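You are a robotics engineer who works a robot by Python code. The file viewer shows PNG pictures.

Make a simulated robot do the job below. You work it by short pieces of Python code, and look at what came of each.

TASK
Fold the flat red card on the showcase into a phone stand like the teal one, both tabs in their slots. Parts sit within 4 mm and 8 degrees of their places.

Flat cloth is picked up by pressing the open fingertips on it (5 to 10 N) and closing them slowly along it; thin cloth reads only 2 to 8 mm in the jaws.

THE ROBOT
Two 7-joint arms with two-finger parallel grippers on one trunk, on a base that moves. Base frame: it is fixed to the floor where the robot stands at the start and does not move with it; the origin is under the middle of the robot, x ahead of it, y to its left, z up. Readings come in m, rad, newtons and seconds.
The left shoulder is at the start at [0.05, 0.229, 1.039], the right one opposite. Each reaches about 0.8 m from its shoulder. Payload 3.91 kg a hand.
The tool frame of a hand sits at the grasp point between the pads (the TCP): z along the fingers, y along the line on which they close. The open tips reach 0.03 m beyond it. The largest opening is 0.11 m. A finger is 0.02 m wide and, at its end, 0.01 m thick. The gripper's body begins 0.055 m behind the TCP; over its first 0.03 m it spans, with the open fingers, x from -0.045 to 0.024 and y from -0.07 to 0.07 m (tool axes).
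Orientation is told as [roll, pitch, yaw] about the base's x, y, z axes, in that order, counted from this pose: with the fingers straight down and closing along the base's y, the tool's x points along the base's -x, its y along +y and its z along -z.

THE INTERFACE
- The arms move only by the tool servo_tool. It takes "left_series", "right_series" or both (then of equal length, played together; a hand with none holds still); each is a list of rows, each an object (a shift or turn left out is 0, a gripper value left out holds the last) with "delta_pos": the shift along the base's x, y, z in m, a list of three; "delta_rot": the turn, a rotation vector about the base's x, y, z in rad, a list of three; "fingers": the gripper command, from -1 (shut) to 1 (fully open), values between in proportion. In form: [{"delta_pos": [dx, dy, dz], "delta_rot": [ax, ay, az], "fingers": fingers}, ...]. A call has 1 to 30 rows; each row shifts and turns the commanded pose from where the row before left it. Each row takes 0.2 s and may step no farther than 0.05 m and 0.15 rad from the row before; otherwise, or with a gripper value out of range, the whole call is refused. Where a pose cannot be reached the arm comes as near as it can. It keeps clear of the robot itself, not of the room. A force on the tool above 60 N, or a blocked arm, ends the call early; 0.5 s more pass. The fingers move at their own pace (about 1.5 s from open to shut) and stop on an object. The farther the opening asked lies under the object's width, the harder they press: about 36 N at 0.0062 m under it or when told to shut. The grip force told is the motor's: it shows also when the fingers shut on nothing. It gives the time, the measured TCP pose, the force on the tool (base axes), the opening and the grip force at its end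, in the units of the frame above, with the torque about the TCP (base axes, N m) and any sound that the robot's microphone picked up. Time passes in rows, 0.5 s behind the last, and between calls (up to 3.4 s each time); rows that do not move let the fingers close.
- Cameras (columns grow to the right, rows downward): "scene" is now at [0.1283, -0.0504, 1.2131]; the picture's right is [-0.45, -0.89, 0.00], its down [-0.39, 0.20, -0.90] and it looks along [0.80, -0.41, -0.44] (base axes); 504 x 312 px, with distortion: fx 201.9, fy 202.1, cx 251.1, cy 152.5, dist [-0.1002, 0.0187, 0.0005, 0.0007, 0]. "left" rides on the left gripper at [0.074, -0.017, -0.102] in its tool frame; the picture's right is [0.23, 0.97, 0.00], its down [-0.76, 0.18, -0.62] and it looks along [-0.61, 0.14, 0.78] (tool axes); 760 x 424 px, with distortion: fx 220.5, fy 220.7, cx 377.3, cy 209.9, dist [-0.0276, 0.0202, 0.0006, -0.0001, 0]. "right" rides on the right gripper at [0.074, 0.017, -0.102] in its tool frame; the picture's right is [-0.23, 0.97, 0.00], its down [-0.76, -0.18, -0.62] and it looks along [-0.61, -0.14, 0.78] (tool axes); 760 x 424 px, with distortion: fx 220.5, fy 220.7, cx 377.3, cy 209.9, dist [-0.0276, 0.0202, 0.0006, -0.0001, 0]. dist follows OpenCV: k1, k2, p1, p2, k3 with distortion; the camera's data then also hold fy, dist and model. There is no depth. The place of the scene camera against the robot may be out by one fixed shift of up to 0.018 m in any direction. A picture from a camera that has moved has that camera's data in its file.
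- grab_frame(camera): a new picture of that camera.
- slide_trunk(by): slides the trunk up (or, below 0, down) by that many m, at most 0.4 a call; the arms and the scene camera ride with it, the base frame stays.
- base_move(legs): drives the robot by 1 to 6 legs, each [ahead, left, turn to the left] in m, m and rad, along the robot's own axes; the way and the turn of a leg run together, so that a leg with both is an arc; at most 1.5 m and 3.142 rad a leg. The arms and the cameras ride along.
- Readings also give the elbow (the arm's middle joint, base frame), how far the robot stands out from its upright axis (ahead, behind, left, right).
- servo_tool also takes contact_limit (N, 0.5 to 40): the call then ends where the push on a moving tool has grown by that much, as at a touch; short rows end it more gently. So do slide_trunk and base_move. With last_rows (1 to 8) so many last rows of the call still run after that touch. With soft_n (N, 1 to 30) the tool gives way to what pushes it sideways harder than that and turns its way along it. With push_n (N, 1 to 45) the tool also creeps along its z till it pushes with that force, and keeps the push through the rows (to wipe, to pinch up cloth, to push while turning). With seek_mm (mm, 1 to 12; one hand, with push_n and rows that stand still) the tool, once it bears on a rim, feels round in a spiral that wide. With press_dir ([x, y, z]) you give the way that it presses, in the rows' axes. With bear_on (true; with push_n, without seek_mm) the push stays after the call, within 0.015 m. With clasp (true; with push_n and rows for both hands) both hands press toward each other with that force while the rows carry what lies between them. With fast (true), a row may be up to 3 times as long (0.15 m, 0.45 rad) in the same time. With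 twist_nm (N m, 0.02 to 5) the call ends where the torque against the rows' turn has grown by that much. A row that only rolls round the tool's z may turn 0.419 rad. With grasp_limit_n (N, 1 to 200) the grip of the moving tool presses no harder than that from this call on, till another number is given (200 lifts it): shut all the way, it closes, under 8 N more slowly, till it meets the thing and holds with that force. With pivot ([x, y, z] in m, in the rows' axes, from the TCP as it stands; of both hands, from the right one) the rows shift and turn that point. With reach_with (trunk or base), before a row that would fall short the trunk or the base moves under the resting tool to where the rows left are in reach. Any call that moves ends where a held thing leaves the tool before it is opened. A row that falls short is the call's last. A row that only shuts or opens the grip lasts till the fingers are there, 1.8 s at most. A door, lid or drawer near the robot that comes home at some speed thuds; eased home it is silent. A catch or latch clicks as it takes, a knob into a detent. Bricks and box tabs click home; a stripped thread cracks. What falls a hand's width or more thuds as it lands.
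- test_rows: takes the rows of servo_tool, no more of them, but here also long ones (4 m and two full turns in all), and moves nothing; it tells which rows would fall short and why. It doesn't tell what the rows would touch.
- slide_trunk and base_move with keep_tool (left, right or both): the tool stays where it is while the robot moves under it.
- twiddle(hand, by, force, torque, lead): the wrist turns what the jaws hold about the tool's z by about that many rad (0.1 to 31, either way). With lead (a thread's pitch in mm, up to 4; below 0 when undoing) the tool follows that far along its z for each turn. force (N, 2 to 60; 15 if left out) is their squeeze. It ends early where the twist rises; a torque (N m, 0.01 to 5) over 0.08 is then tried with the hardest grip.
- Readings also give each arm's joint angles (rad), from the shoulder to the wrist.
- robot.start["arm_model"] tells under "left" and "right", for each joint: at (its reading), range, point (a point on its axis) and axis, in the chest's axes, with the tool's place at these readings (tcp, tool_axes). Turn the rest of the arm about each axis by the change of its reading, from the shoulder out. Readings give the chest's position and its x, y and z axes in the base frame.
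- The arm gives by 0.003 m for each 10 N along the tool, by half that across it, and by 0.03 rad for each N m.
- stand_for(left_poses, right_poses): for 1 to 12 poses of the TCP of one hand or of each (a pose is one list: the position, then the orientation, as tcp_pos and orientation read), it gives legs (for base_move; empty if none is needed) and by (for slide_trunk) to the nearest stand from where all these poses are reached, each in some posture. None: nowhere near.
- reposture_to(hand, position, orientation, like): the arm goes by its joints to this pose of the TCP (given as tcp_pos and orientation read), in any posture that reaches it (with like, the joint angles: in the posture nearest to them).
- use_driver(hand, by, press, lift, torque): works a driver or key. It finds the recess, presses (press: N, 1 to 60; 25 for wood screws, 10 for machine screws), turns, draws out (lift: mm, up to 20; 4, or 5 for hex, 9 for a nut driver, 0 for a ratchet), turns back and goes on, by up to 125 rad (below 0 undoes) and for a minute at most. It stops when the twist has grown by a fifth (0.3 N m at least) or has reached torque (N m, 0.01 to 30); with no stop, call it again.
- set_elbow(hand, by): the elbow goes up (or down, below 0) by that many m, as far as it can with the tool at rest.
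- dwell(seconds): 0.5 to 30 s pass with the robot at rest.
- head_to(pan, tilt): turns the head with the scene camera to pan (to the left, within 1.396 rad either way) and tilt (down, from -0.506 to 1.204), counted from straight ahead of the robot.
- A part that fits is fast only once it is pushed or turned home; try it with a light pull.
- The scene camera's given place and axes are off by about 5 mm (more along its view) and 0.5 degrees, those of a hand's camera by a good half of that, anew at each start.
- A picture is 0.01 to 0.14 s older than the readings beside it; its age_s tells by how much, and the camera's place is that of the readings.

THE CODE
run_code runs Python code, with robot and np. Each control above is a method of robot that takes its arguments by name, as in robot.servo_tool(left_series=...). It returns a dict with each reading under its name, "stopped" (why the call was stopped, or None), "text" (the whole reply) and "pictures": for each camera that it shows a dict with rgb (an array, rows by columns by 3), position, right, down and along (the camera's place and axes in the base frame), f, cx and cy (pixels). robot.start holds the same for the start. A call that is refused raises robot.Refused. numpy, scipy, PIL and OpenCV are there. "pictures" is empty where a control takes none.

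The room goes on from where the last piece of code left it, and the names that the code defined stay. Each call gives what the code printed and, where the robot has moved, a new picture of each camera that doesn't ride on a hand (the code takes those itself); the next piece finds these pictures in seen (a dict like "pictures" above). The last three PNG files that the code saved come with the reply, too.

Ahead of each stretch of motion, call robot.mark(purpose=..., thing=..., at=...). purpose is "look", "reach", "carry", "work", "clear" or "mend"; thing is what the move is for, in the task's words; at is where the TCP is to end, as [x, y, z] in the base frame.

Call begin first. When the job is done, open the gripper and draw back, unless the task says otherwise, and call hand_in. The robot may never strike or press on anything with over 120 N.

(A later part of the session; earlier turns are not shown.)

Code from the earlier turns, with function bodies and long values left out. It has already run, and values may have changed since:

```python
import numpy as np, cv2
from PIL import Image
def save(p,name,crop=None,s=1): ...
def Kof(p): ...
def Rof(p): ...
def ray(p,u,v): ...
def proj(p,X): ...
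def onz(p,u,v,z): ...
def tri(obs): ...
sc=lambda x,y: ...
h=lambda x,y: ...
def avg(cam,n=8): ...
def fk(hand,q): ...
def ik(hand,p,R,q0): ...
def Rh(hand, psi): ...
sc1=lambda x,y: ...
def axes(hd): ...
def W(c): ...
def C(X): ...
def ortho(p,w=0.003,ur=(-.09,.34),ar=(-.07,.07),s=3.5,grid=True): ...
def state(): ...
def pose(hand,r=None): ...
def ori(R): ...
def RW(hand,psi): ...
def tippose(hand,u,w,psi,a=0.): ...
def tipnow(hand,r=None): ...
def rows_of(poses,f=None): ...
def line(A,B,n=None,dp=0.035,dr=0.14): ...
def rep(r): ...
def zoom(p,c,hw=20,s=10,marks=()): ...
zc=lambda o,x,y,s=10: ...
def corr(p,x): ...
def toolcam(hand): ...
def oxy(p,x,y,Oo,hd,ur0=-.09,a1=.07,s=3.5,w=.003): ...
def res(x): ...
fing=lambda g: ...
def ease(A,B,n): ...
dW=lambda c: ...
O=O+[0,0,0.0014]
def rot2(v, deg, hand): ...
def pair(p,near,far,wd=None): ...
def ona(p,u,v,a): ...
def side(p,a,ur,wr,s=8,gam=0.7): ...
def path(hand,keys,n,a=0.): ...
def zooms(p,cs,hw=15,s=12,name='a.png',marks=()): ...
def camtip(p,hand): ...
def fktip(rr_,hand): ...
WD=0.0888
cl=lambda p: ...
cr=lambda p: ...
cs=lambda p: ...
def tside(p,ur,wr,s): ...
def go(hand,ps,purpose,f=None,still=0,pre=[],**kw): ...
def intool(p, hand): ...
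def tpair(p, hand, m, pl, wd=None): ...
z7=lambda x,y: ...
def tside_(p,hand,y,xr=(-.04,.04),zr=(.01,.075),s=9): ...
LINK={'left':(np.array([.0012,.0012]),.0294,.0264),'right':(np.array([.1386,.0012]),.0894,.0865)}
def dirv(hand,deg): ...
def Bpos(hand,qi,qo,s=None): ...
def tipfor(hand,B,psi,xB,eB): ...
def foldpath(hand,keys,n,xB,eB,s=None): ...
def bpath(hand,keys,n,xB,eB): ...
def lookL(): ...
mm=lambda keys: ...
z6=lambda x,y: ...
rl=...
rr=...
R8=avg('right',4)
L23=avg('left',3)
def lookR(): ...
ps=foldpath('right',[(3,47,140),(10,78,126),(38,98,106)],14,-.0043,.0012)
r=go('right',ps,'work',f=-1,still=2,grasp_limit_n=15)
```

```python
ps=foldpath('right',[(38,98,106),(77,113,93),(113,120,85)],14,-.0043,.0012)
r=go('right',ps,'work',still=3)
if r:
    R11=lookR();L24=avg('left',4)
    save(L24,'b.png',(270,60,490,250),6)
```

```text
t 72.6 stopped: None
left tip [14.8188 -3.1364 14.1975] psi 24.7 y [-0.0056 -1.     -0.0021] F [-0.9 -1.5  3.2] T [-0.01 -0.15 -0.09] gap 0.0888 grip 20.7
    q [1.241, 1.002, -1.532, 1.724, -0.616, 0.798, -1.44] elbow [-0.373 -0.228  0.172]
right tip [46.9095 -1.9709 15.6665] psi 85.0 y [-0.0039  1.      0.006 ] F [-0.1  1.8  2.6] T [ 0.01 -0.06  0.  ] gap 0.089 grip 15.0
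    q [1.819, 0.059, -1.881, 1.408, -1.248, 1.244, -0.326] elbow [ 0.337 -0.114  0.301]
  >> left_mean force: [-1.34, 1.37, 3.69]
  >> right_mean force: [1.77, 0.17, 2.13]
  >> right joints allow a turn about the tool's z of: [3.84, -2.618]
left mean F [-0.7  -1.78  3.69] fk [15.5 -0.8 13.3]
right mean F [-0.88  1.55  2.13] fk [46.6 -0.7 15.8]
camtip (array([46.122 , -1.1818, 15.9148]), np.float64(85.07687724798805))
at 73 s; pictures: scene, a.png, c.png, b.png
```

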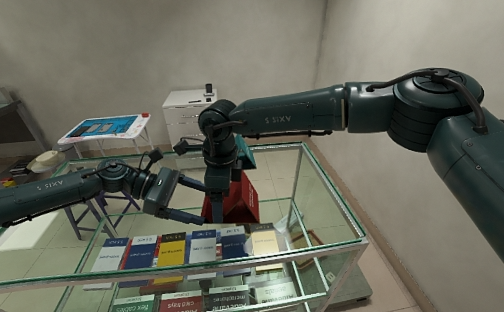

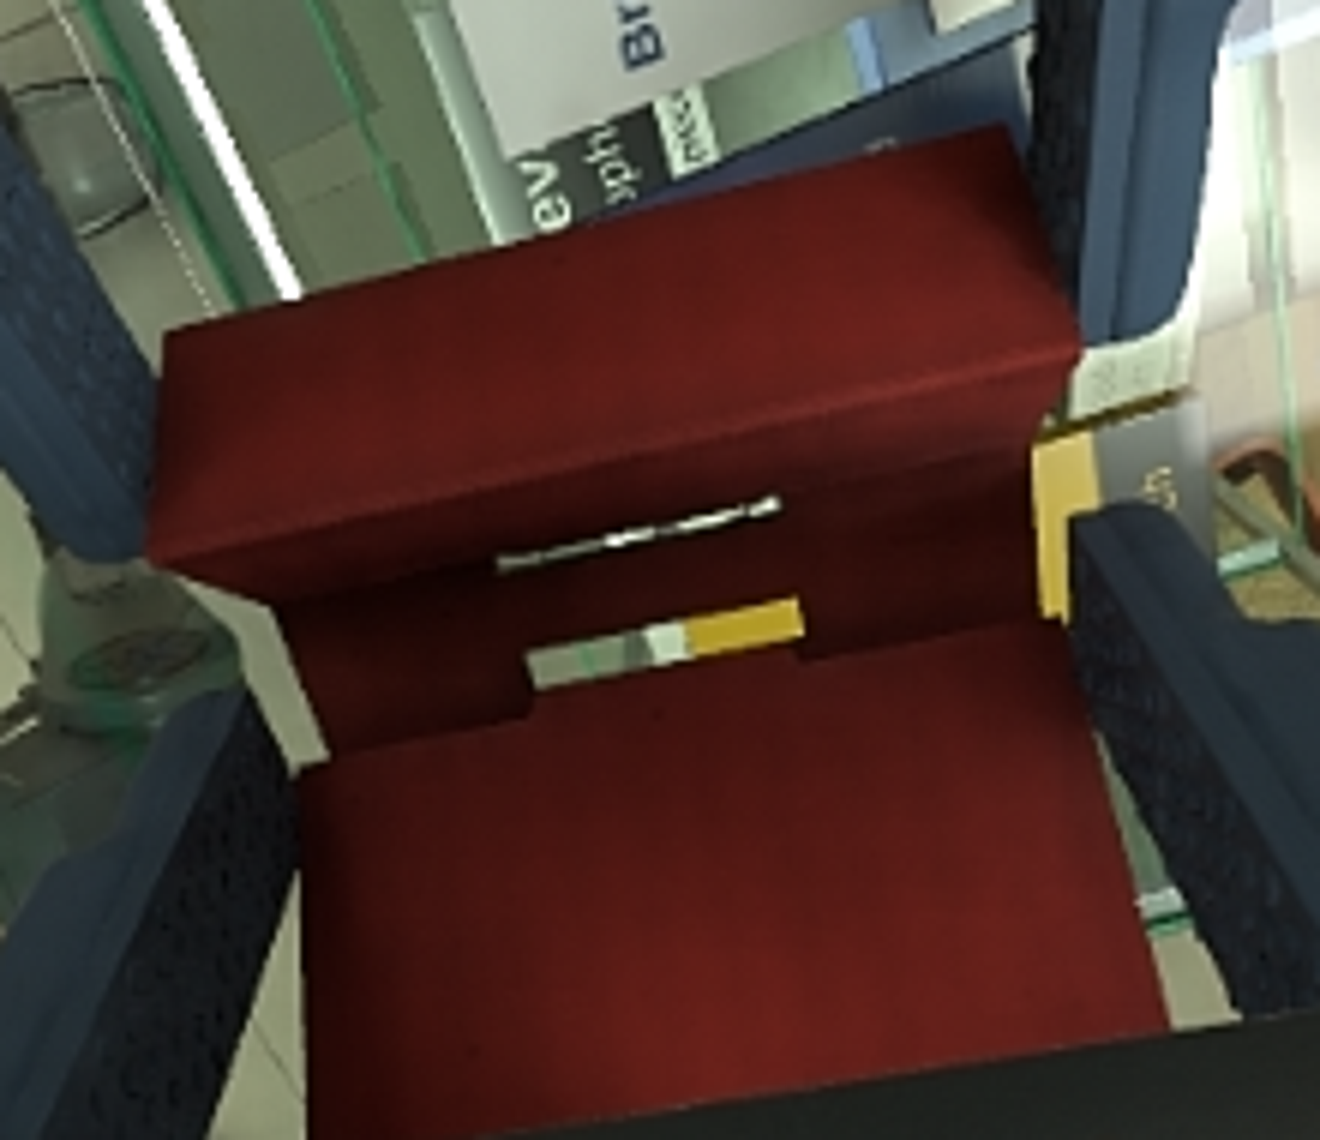

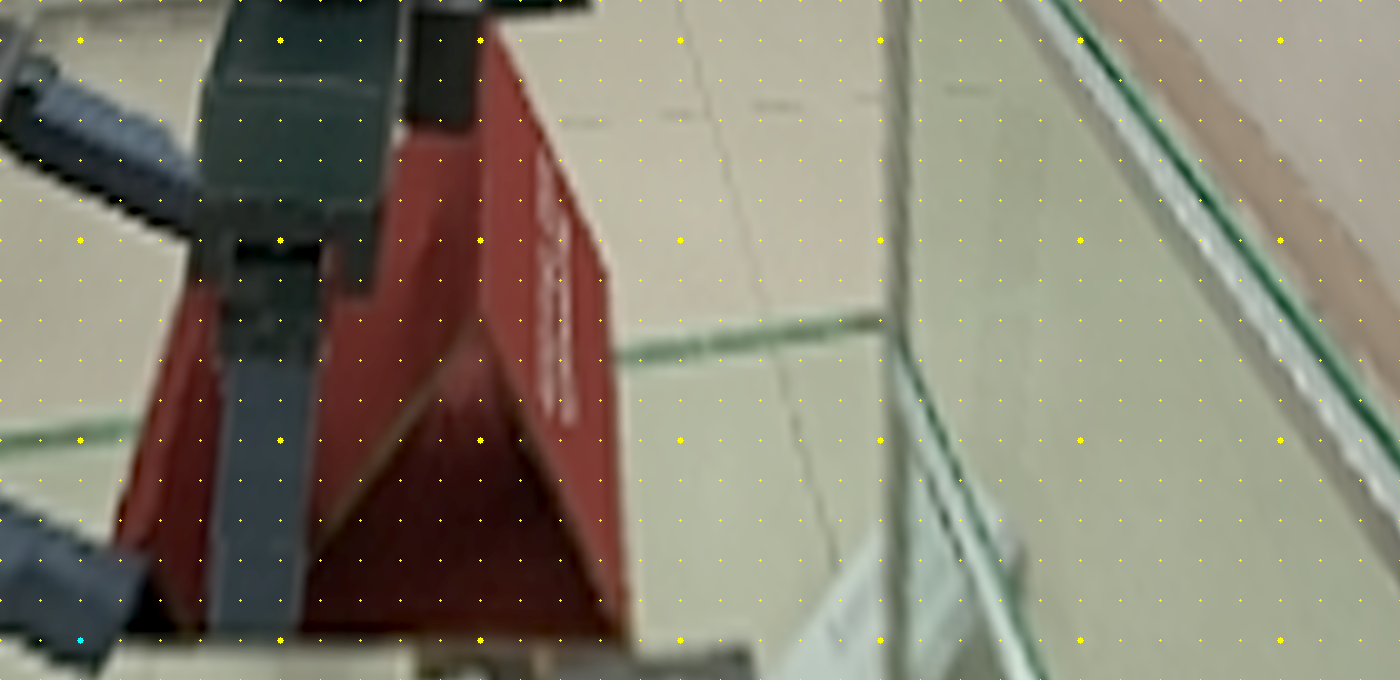

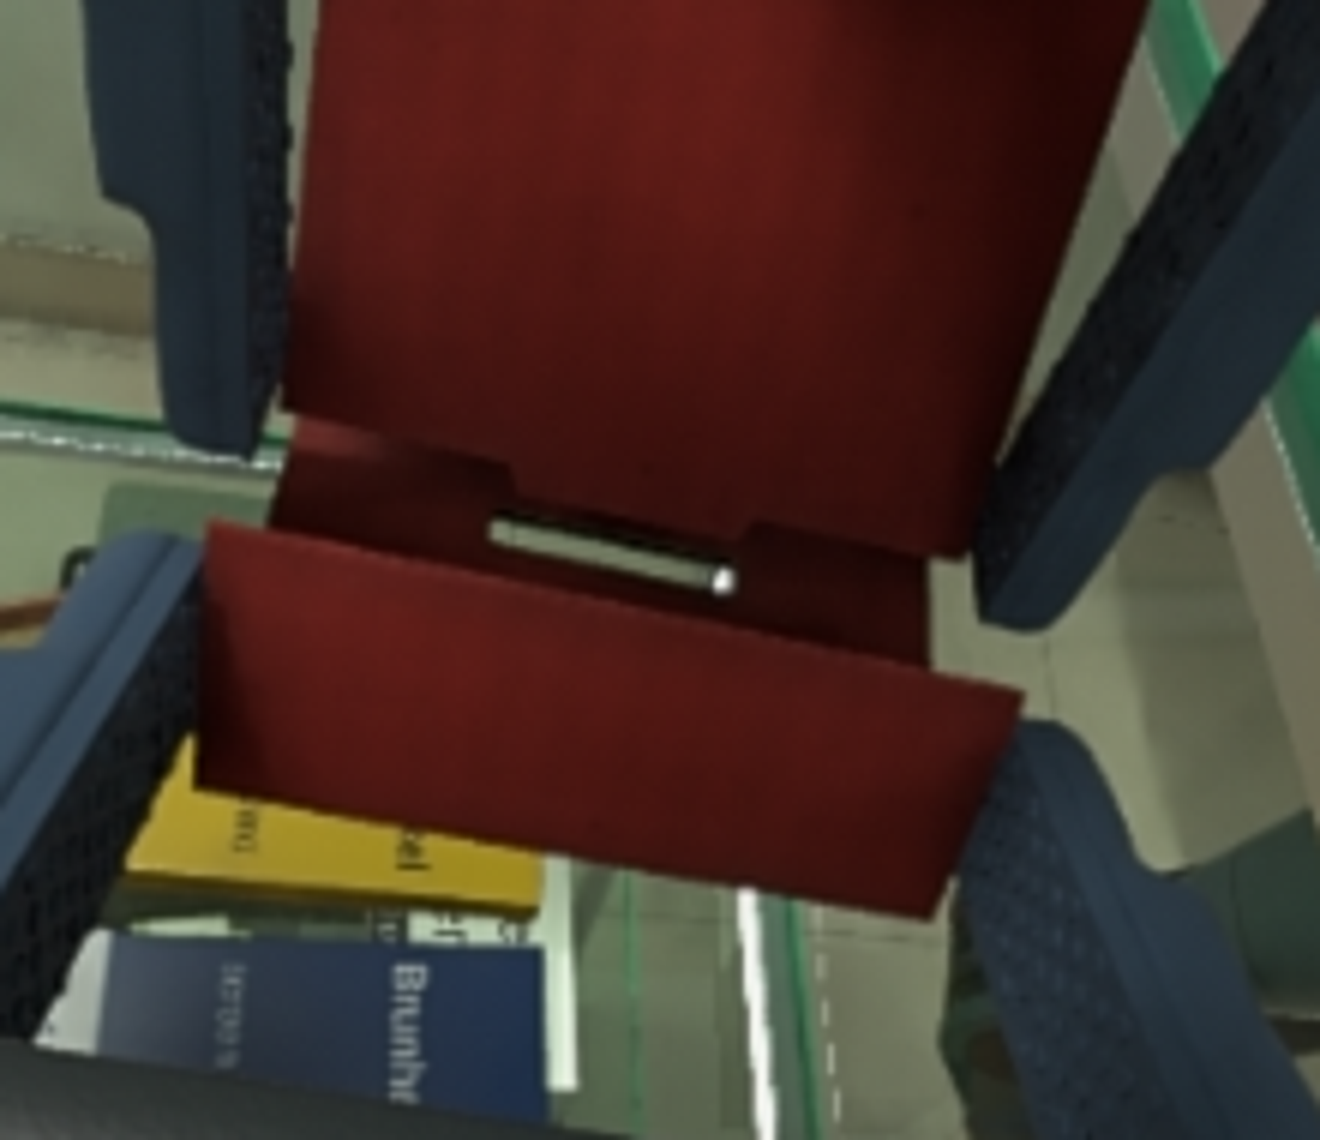

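```python
c=cr(R11)
print('R end outer',pair(c,z6(295,766),z6(1064,614)),tpair(R11,'right',z6(295,766),z6(1064,614)))
print('R slot left top',C(onz(c,*z6(524,651),O[2]+.0024))*1e3,C(onz(c,*z6(799,597),O[2]+.0024))*1e3)
print('R lip apex',pair(c,z6(144,556),z6(1086,349)),'c2',pair(c,z6(164,332),z6(1005,122)))
c=cl(L24)
print('L end outer',pair(c,z6(968,559),z6(279,410)))
print('L slot left top',C(onz(c,*z6(732,597),O[2]+.0024))*1e3,C(onz(c,*z6(488,542),O[2]+.0024))*1e3)
print('L slot right top',C(onz(cl(L23),*z6(741,561),O[2]+.0024))*1e3,C(onz(cl(L23),*z6(733,597),O[2]+.0024))*1e3)
print('L apex',pair(c,z6(1026,692),z6(208,520)))
print('tri near',[np.round(x,4) for x in (C(tri([(cr(R11),*z6(295,766)),(cl(L24),*z6(968,559))])[0]),C(tri([(cr(R11),*z6(524,651)),(cl(L24),*z6(732,597))])[0]))])
Image.fromarray(tside_(R11,'right',-WD/2,(-.05,.05),(.0,.08))).save('b.png')
```

```text
R end outer (array([47.9689, -1.1772, 14.9553]), array([ 0.,  0., -0., -0.])) (array([-1.866 , -0.0985,  0.6982]), array([ 0.,  0., -0., -0.]))
R slot left top [ 44.7104 -17.937    2.4   ] [45.0085 15.6314  2.4   ]
R lip apex (array([17.1181, -1.2451, 29.0875]), array([ 0.1,  0.3, -0.1, -0.3])) c2 (array([ 1.2177, -1.4214,  2.2979]), array([-0. , -0.1,  0. ,  0.1]))
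L end outer (array([48.1014, -1.5304, 14.1933]), array([-0.1,  0.5,  0.1, -0.5]))
L slot left top [ 44.1324 -17.4528   2.4   ] [44.553 15.595  2.4  ]
L slot right top [ 50.4711 -18.1518   2.4   ] [ 43.9141 -17.3878   2.4   ]
L apex (array([17.3295, -1.3363, 28.081 ]), array([-0. ,  0.1,  0. , -0.1]))
tri near [array([ 0.048 , -0.0457,  0.0149]), array([ 0.0452, -0.0179,  0.0013])]
at 73 s; pictures: b.png
```

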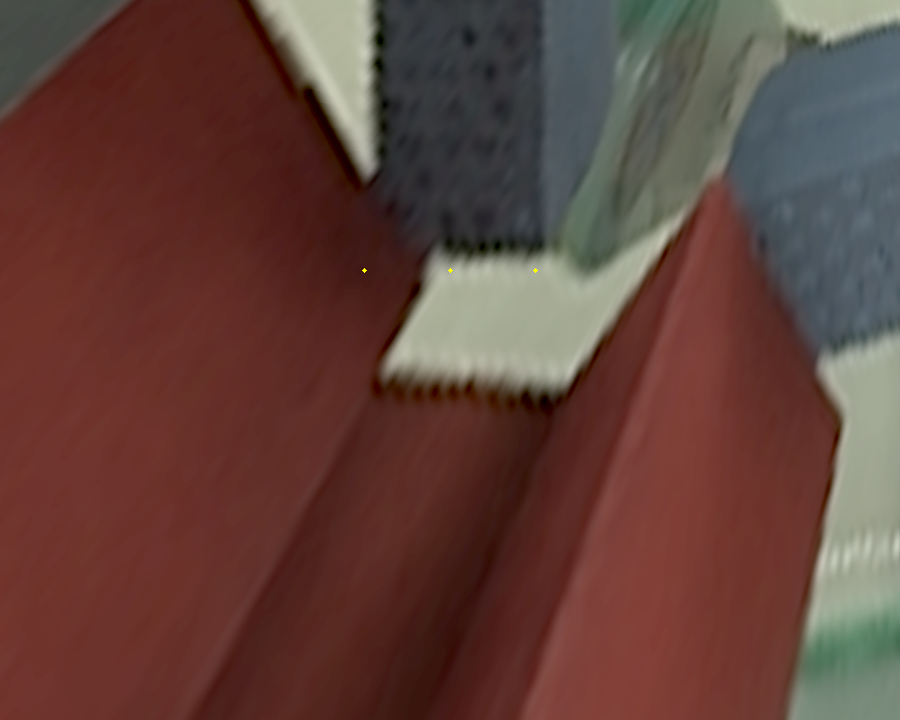

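```python
p0=pose('right');ps=[(p0[0]+np.array(dW([.0002*min(1,d/6),.0004*min(1,d/6),-d*1e-3])),p0[1]) for d in (0,2.5,5.5,8,10,11.7,13)]
r=go('right',ps,'work',still=3)
R12=lookR();L25=avg('left',4)
save(L25,'b.png',(270,60,490,250),6)
```

```text
t 74.5 stopped: None
left tip [14.8596 -3.2277 14.1975] psi 24.7 y [-0.0056 -1.     -0.0021] F [ 0.3 -0.6  3. ] T [-0.11 -0.1  -0.14] gap 0.0888 grip 20.8
    q [1.241, 1.002, -1.532, 1.723, -0.616, 0.799, -1.44] elbow [-0.372 -0.226  0.171]
right tip [46.8617 -2.7327  7.0717] psi 84.9 y [-0.0039  1.      0.006 ] F [-2.7  0.7 10.4] T [-0.05 -0.06  0.08] gap 0.089 grip 15.2
    q [1.803, 0.059, -1.89, 1.41, -1.26, 1.229, -0.328] elbow [ 0.338 -0.113  0.295]
  >> left_mean force: [-0.34, 0.42, 2.95]
  >> right_mean force: [1.36, 1.49, 10.01]
  >> right joints allow a turn about the tool's z of: [3.84, -2.618]
  >> heard: click
left mean F [-0.24 -0.48  2.95] fk [15.2 -1.1 13.5]
right mean F [-1.92  0.63 10.01] fk [46.9 -1.4  6.8]
camtip (array([46.3474, -1.4307,  8.848 ]), np.float64(84.82214157228972))
at 75 s; pictures: scene, a.png, c.png, b.png
```

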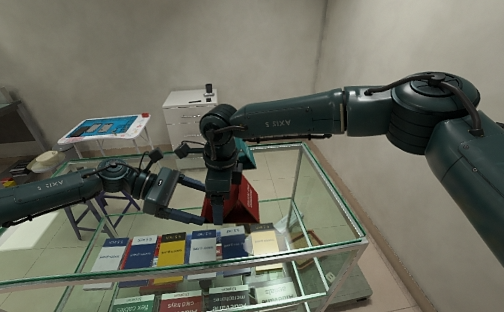

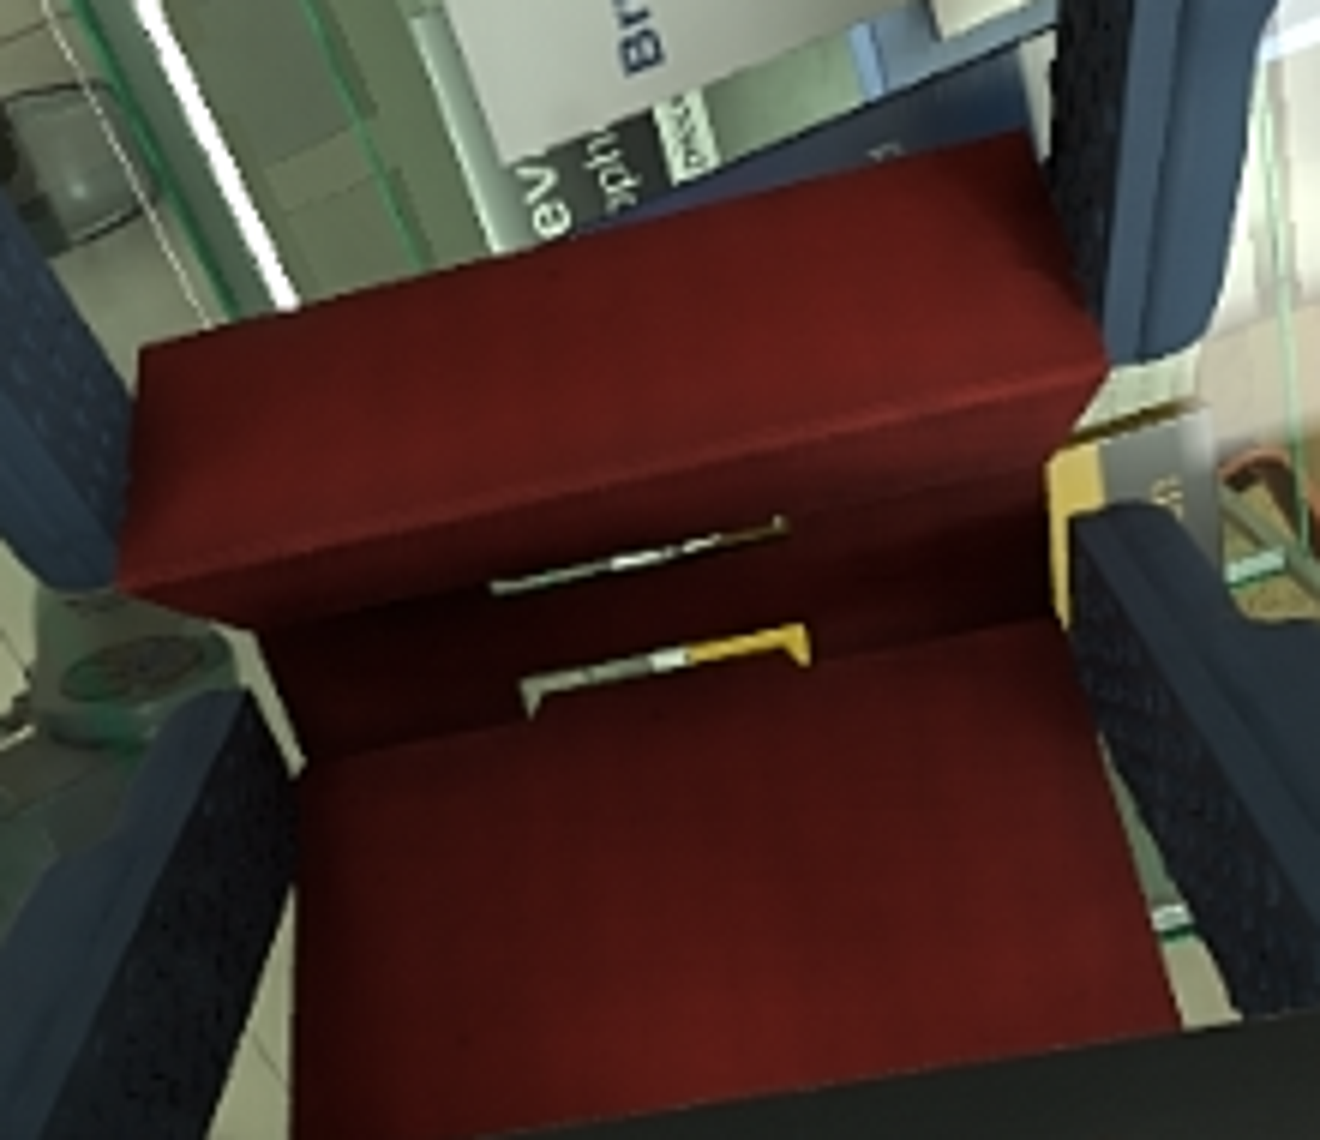

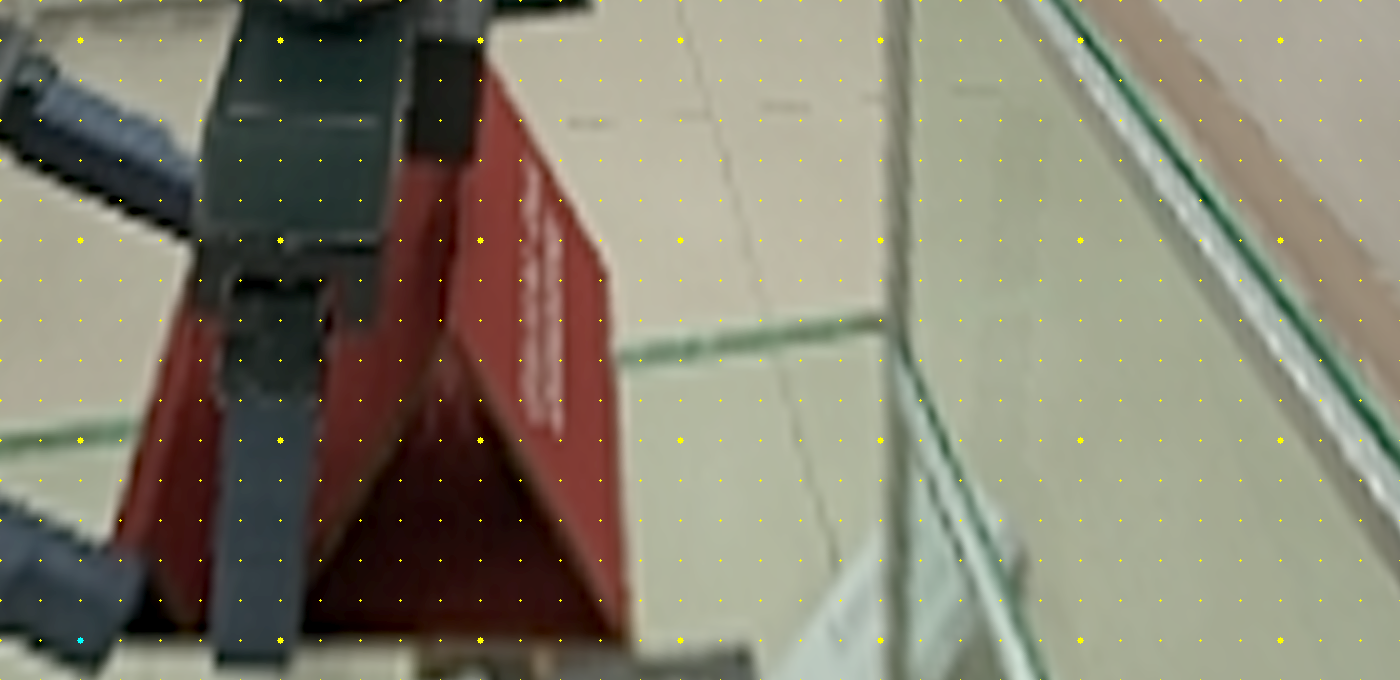

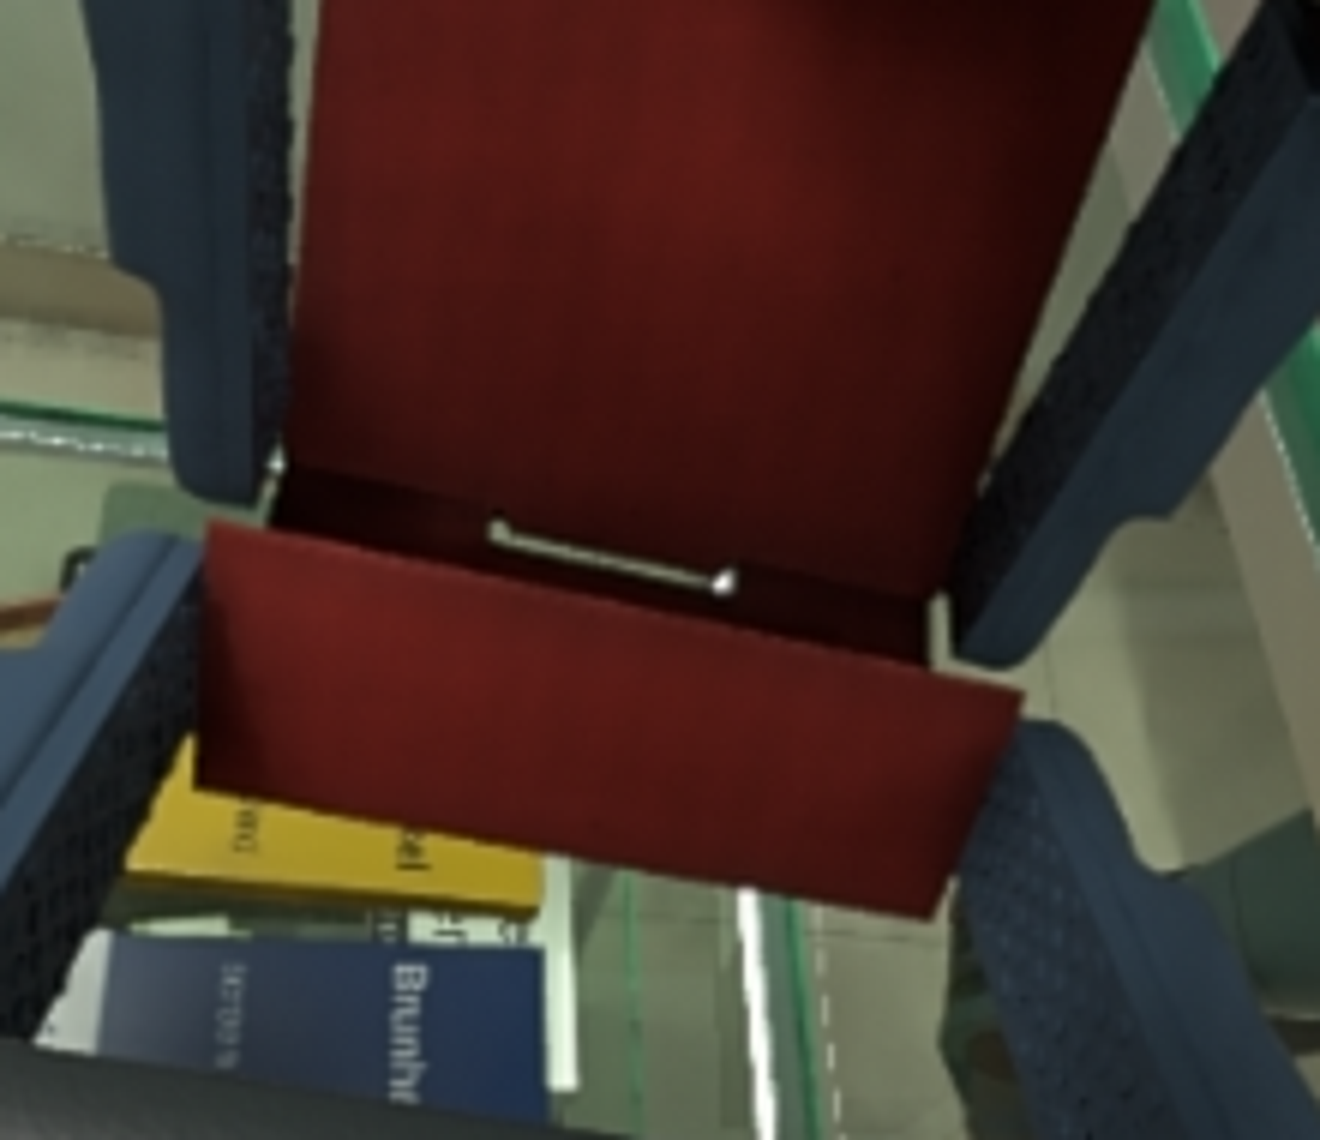

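```python
p0=pose('right');ps=[(p0[0]+np.array(dW([0,0,d*1e-3])),p0[1]) for d in (0,3,5.5,7)]
r=go('right',ps,'work',still=3)
R13=avg('right',4);save(R13,'a.png',(270,60,490,250),6)
```

```text
t 75.8 stopped: None
left tip [16.5492 -3.0637 14.152 ] psi 24.6 y [-0.0064 -1.     -0.0013] F [ 1.3 -1.4  3.9] T [-0.01 -0.18 -0.12] gap 0.0888 grip 21.1
    q [1.241, 1.0, -1.531, 1.724, -0.614, 0.798, -1.442] elbow [-0.372 -0.226  0.171]
right tip [47.7327 -1.563   8.1744] psi 84.8 y [-0.0039  1.      0.006 ] F [-1.5  1.5 -2.3] T [ 0.04  0.1  -0.01] gap 0.089 grip 14.8
    q [1.805, 0.063, -1.888, 1.415, -1.26, 1.229, -0.325] elbow [ 0.337 -0.114  0.296]
  >> left_mean force: [-1.75, -0.5, 3.49]
  >> right_mean force: [2.01, 1.25, -2.13]
  >> right joints allow a turn about the tool's z of: [3.84, -2.618]
left mean F [ 1.17 -1.39  3.49] fk [16.7 -0.8 14. ]
right mean F [-1.96  1.32 -2.13] fk [47.5 -1.2  7.6]
at 76 s; pictures: scene, a.png
```

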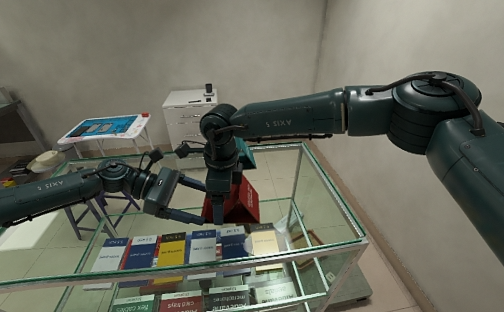

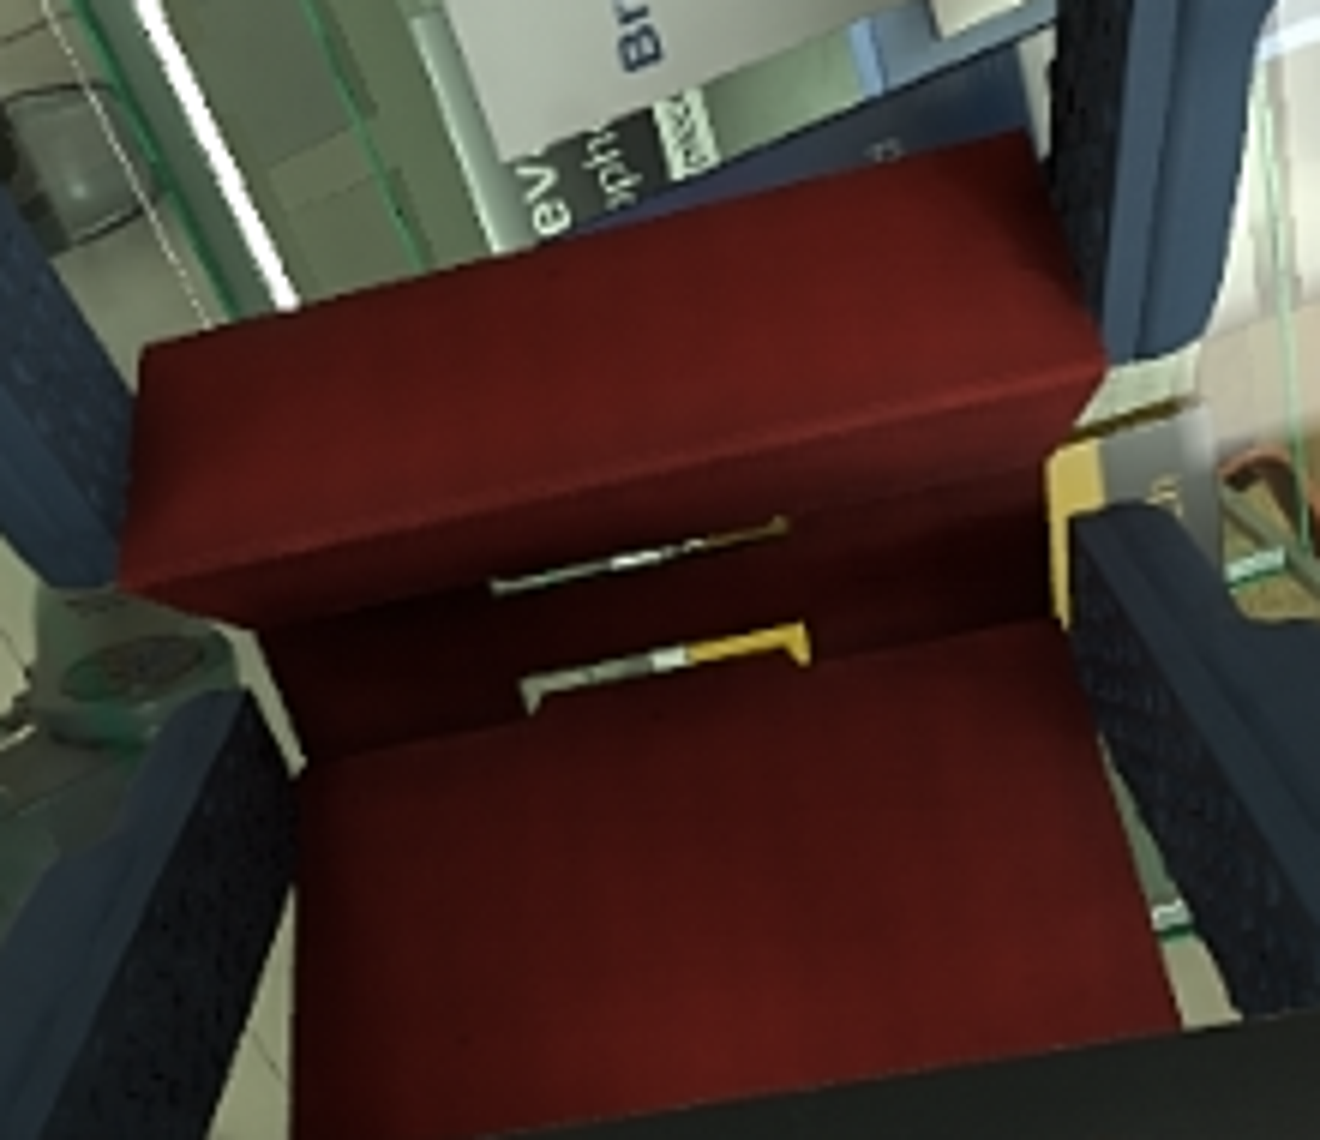

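```python
pr=path('right',mm([(47.5,8,85),(56,70,85),(110,135,85),(230,165,85)]),10)
pl=path('left',mm([(16,14,24.6),(-35,50,24.6),(-95,100,24.6)]),10)
rr=[{'fingers':1},{}]+rows_of(pr);rl=[{'fingers':1},{}]+rows_of(pl)
tt=robot.test_rows(left_series=rl,right_series=rr)['text'];print(tt)
if 'every row is in reach' in tt:
    robot.mark(purpose='clear',thing='red card',at=[float(x) for x in pr[-1][0]])
    r=rep(robot.servo_tool(left_series=rl,right_series=rr))
    Sf=avg('scene',6);Lf=avg('left',4)
    save(Sf,'a.png',(170,120,300,240),9);save(Lf,'b.png',None,2)
    Image.fromarray(side(cs(Sf),-WD/2-.002,(-.02,.16),(-.01,.10),8)).save('c.png')
```

```text
every row is in reach
t 79.1 stopped: None
left tip [-94.4797  -0.5273  98.1799] psi 25.2 y [-0.0064 -1.     -0.0013] F [-0.5 -0.9  0.3] T [-0.02  0.    0.  ] gap 0.1097 grip 0.1
    q [1.351, 1.225, -1.417, 1.663, -0.541, 1.143, -1.415] elbow [-0.409 -0.277  0.208]
right tip [228.4968  -1.82   166.2766] psi 84.8 y [-0.0024  1.      0.    ] F [-0.2  0.4 -0.4] T [ 0.02 -0.   -0.01] gap 0.1099 grip 0.0
    q [2.08, 0.574, -1.778, 1.618, -1.094, 1.553, -0.585] elbow [ 0.489 -0.178  0.357]
  >> left joints allow a turn about the tool's z of: [1.745, -4.712]
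  >> right joints allow a turn about the tool's z of: [4.014, -2.443]
at 79 s; pictures: scene, a.png, b.png, c.png
```

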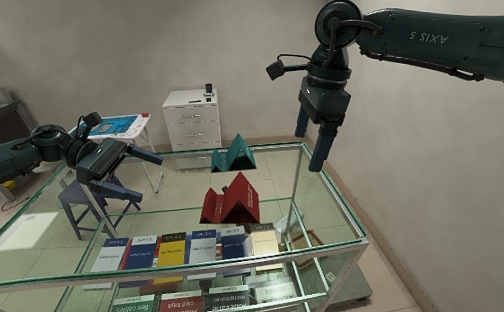

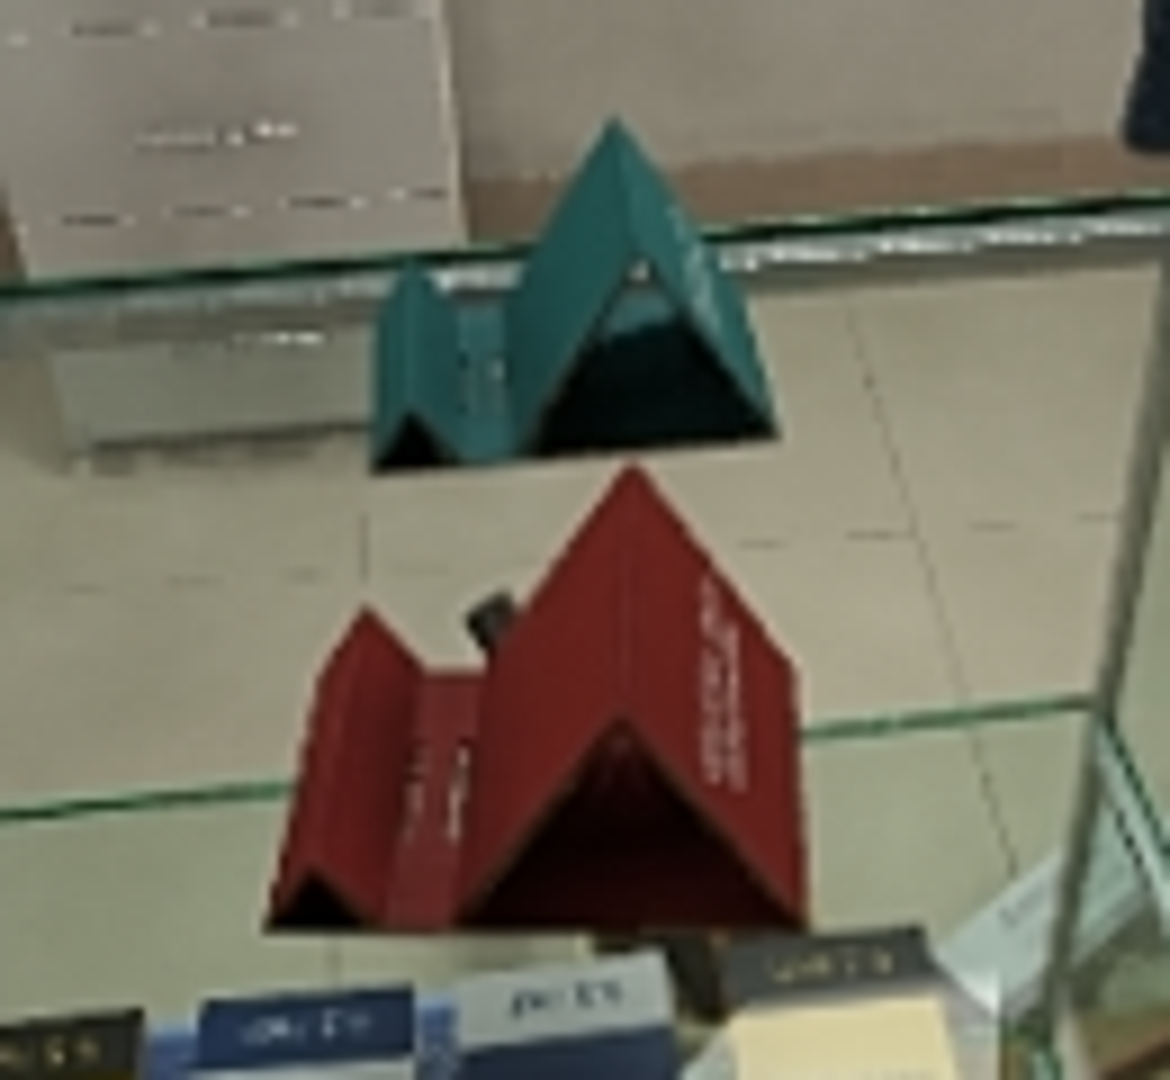

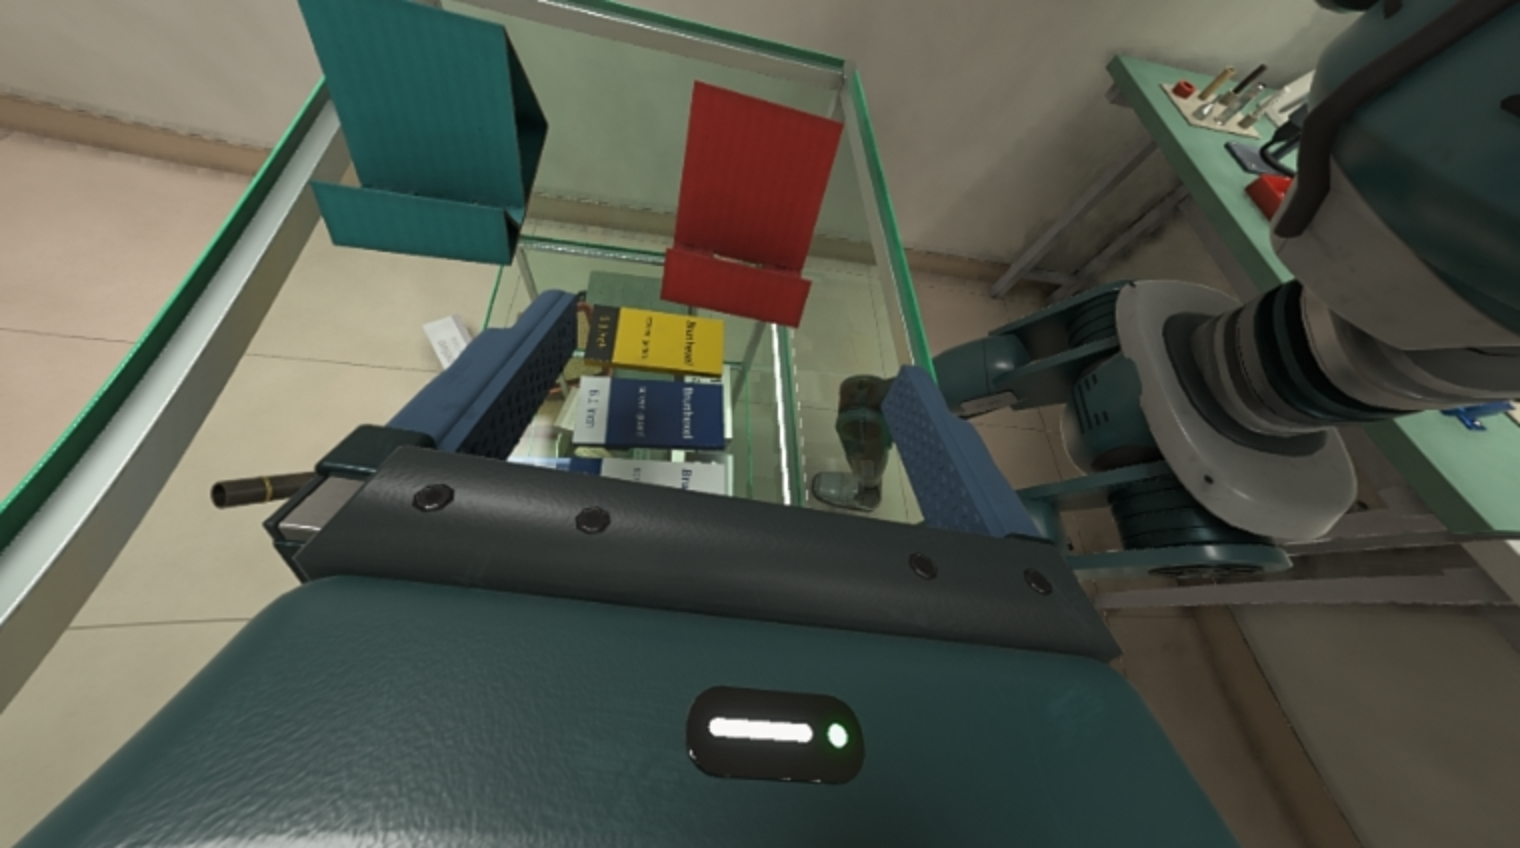

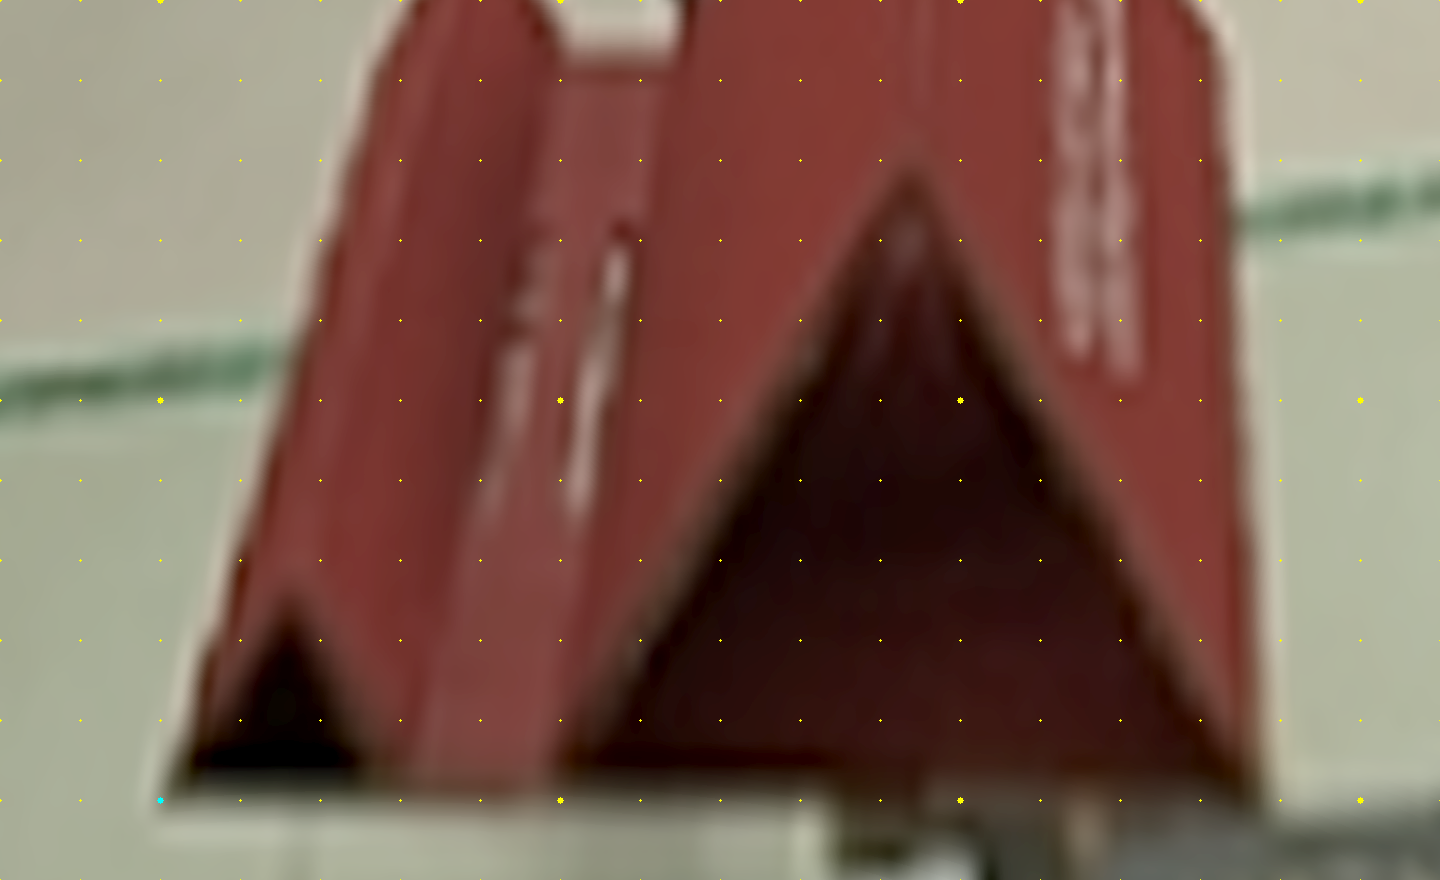

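Request:
hand_in()

```text
Handed in.
```

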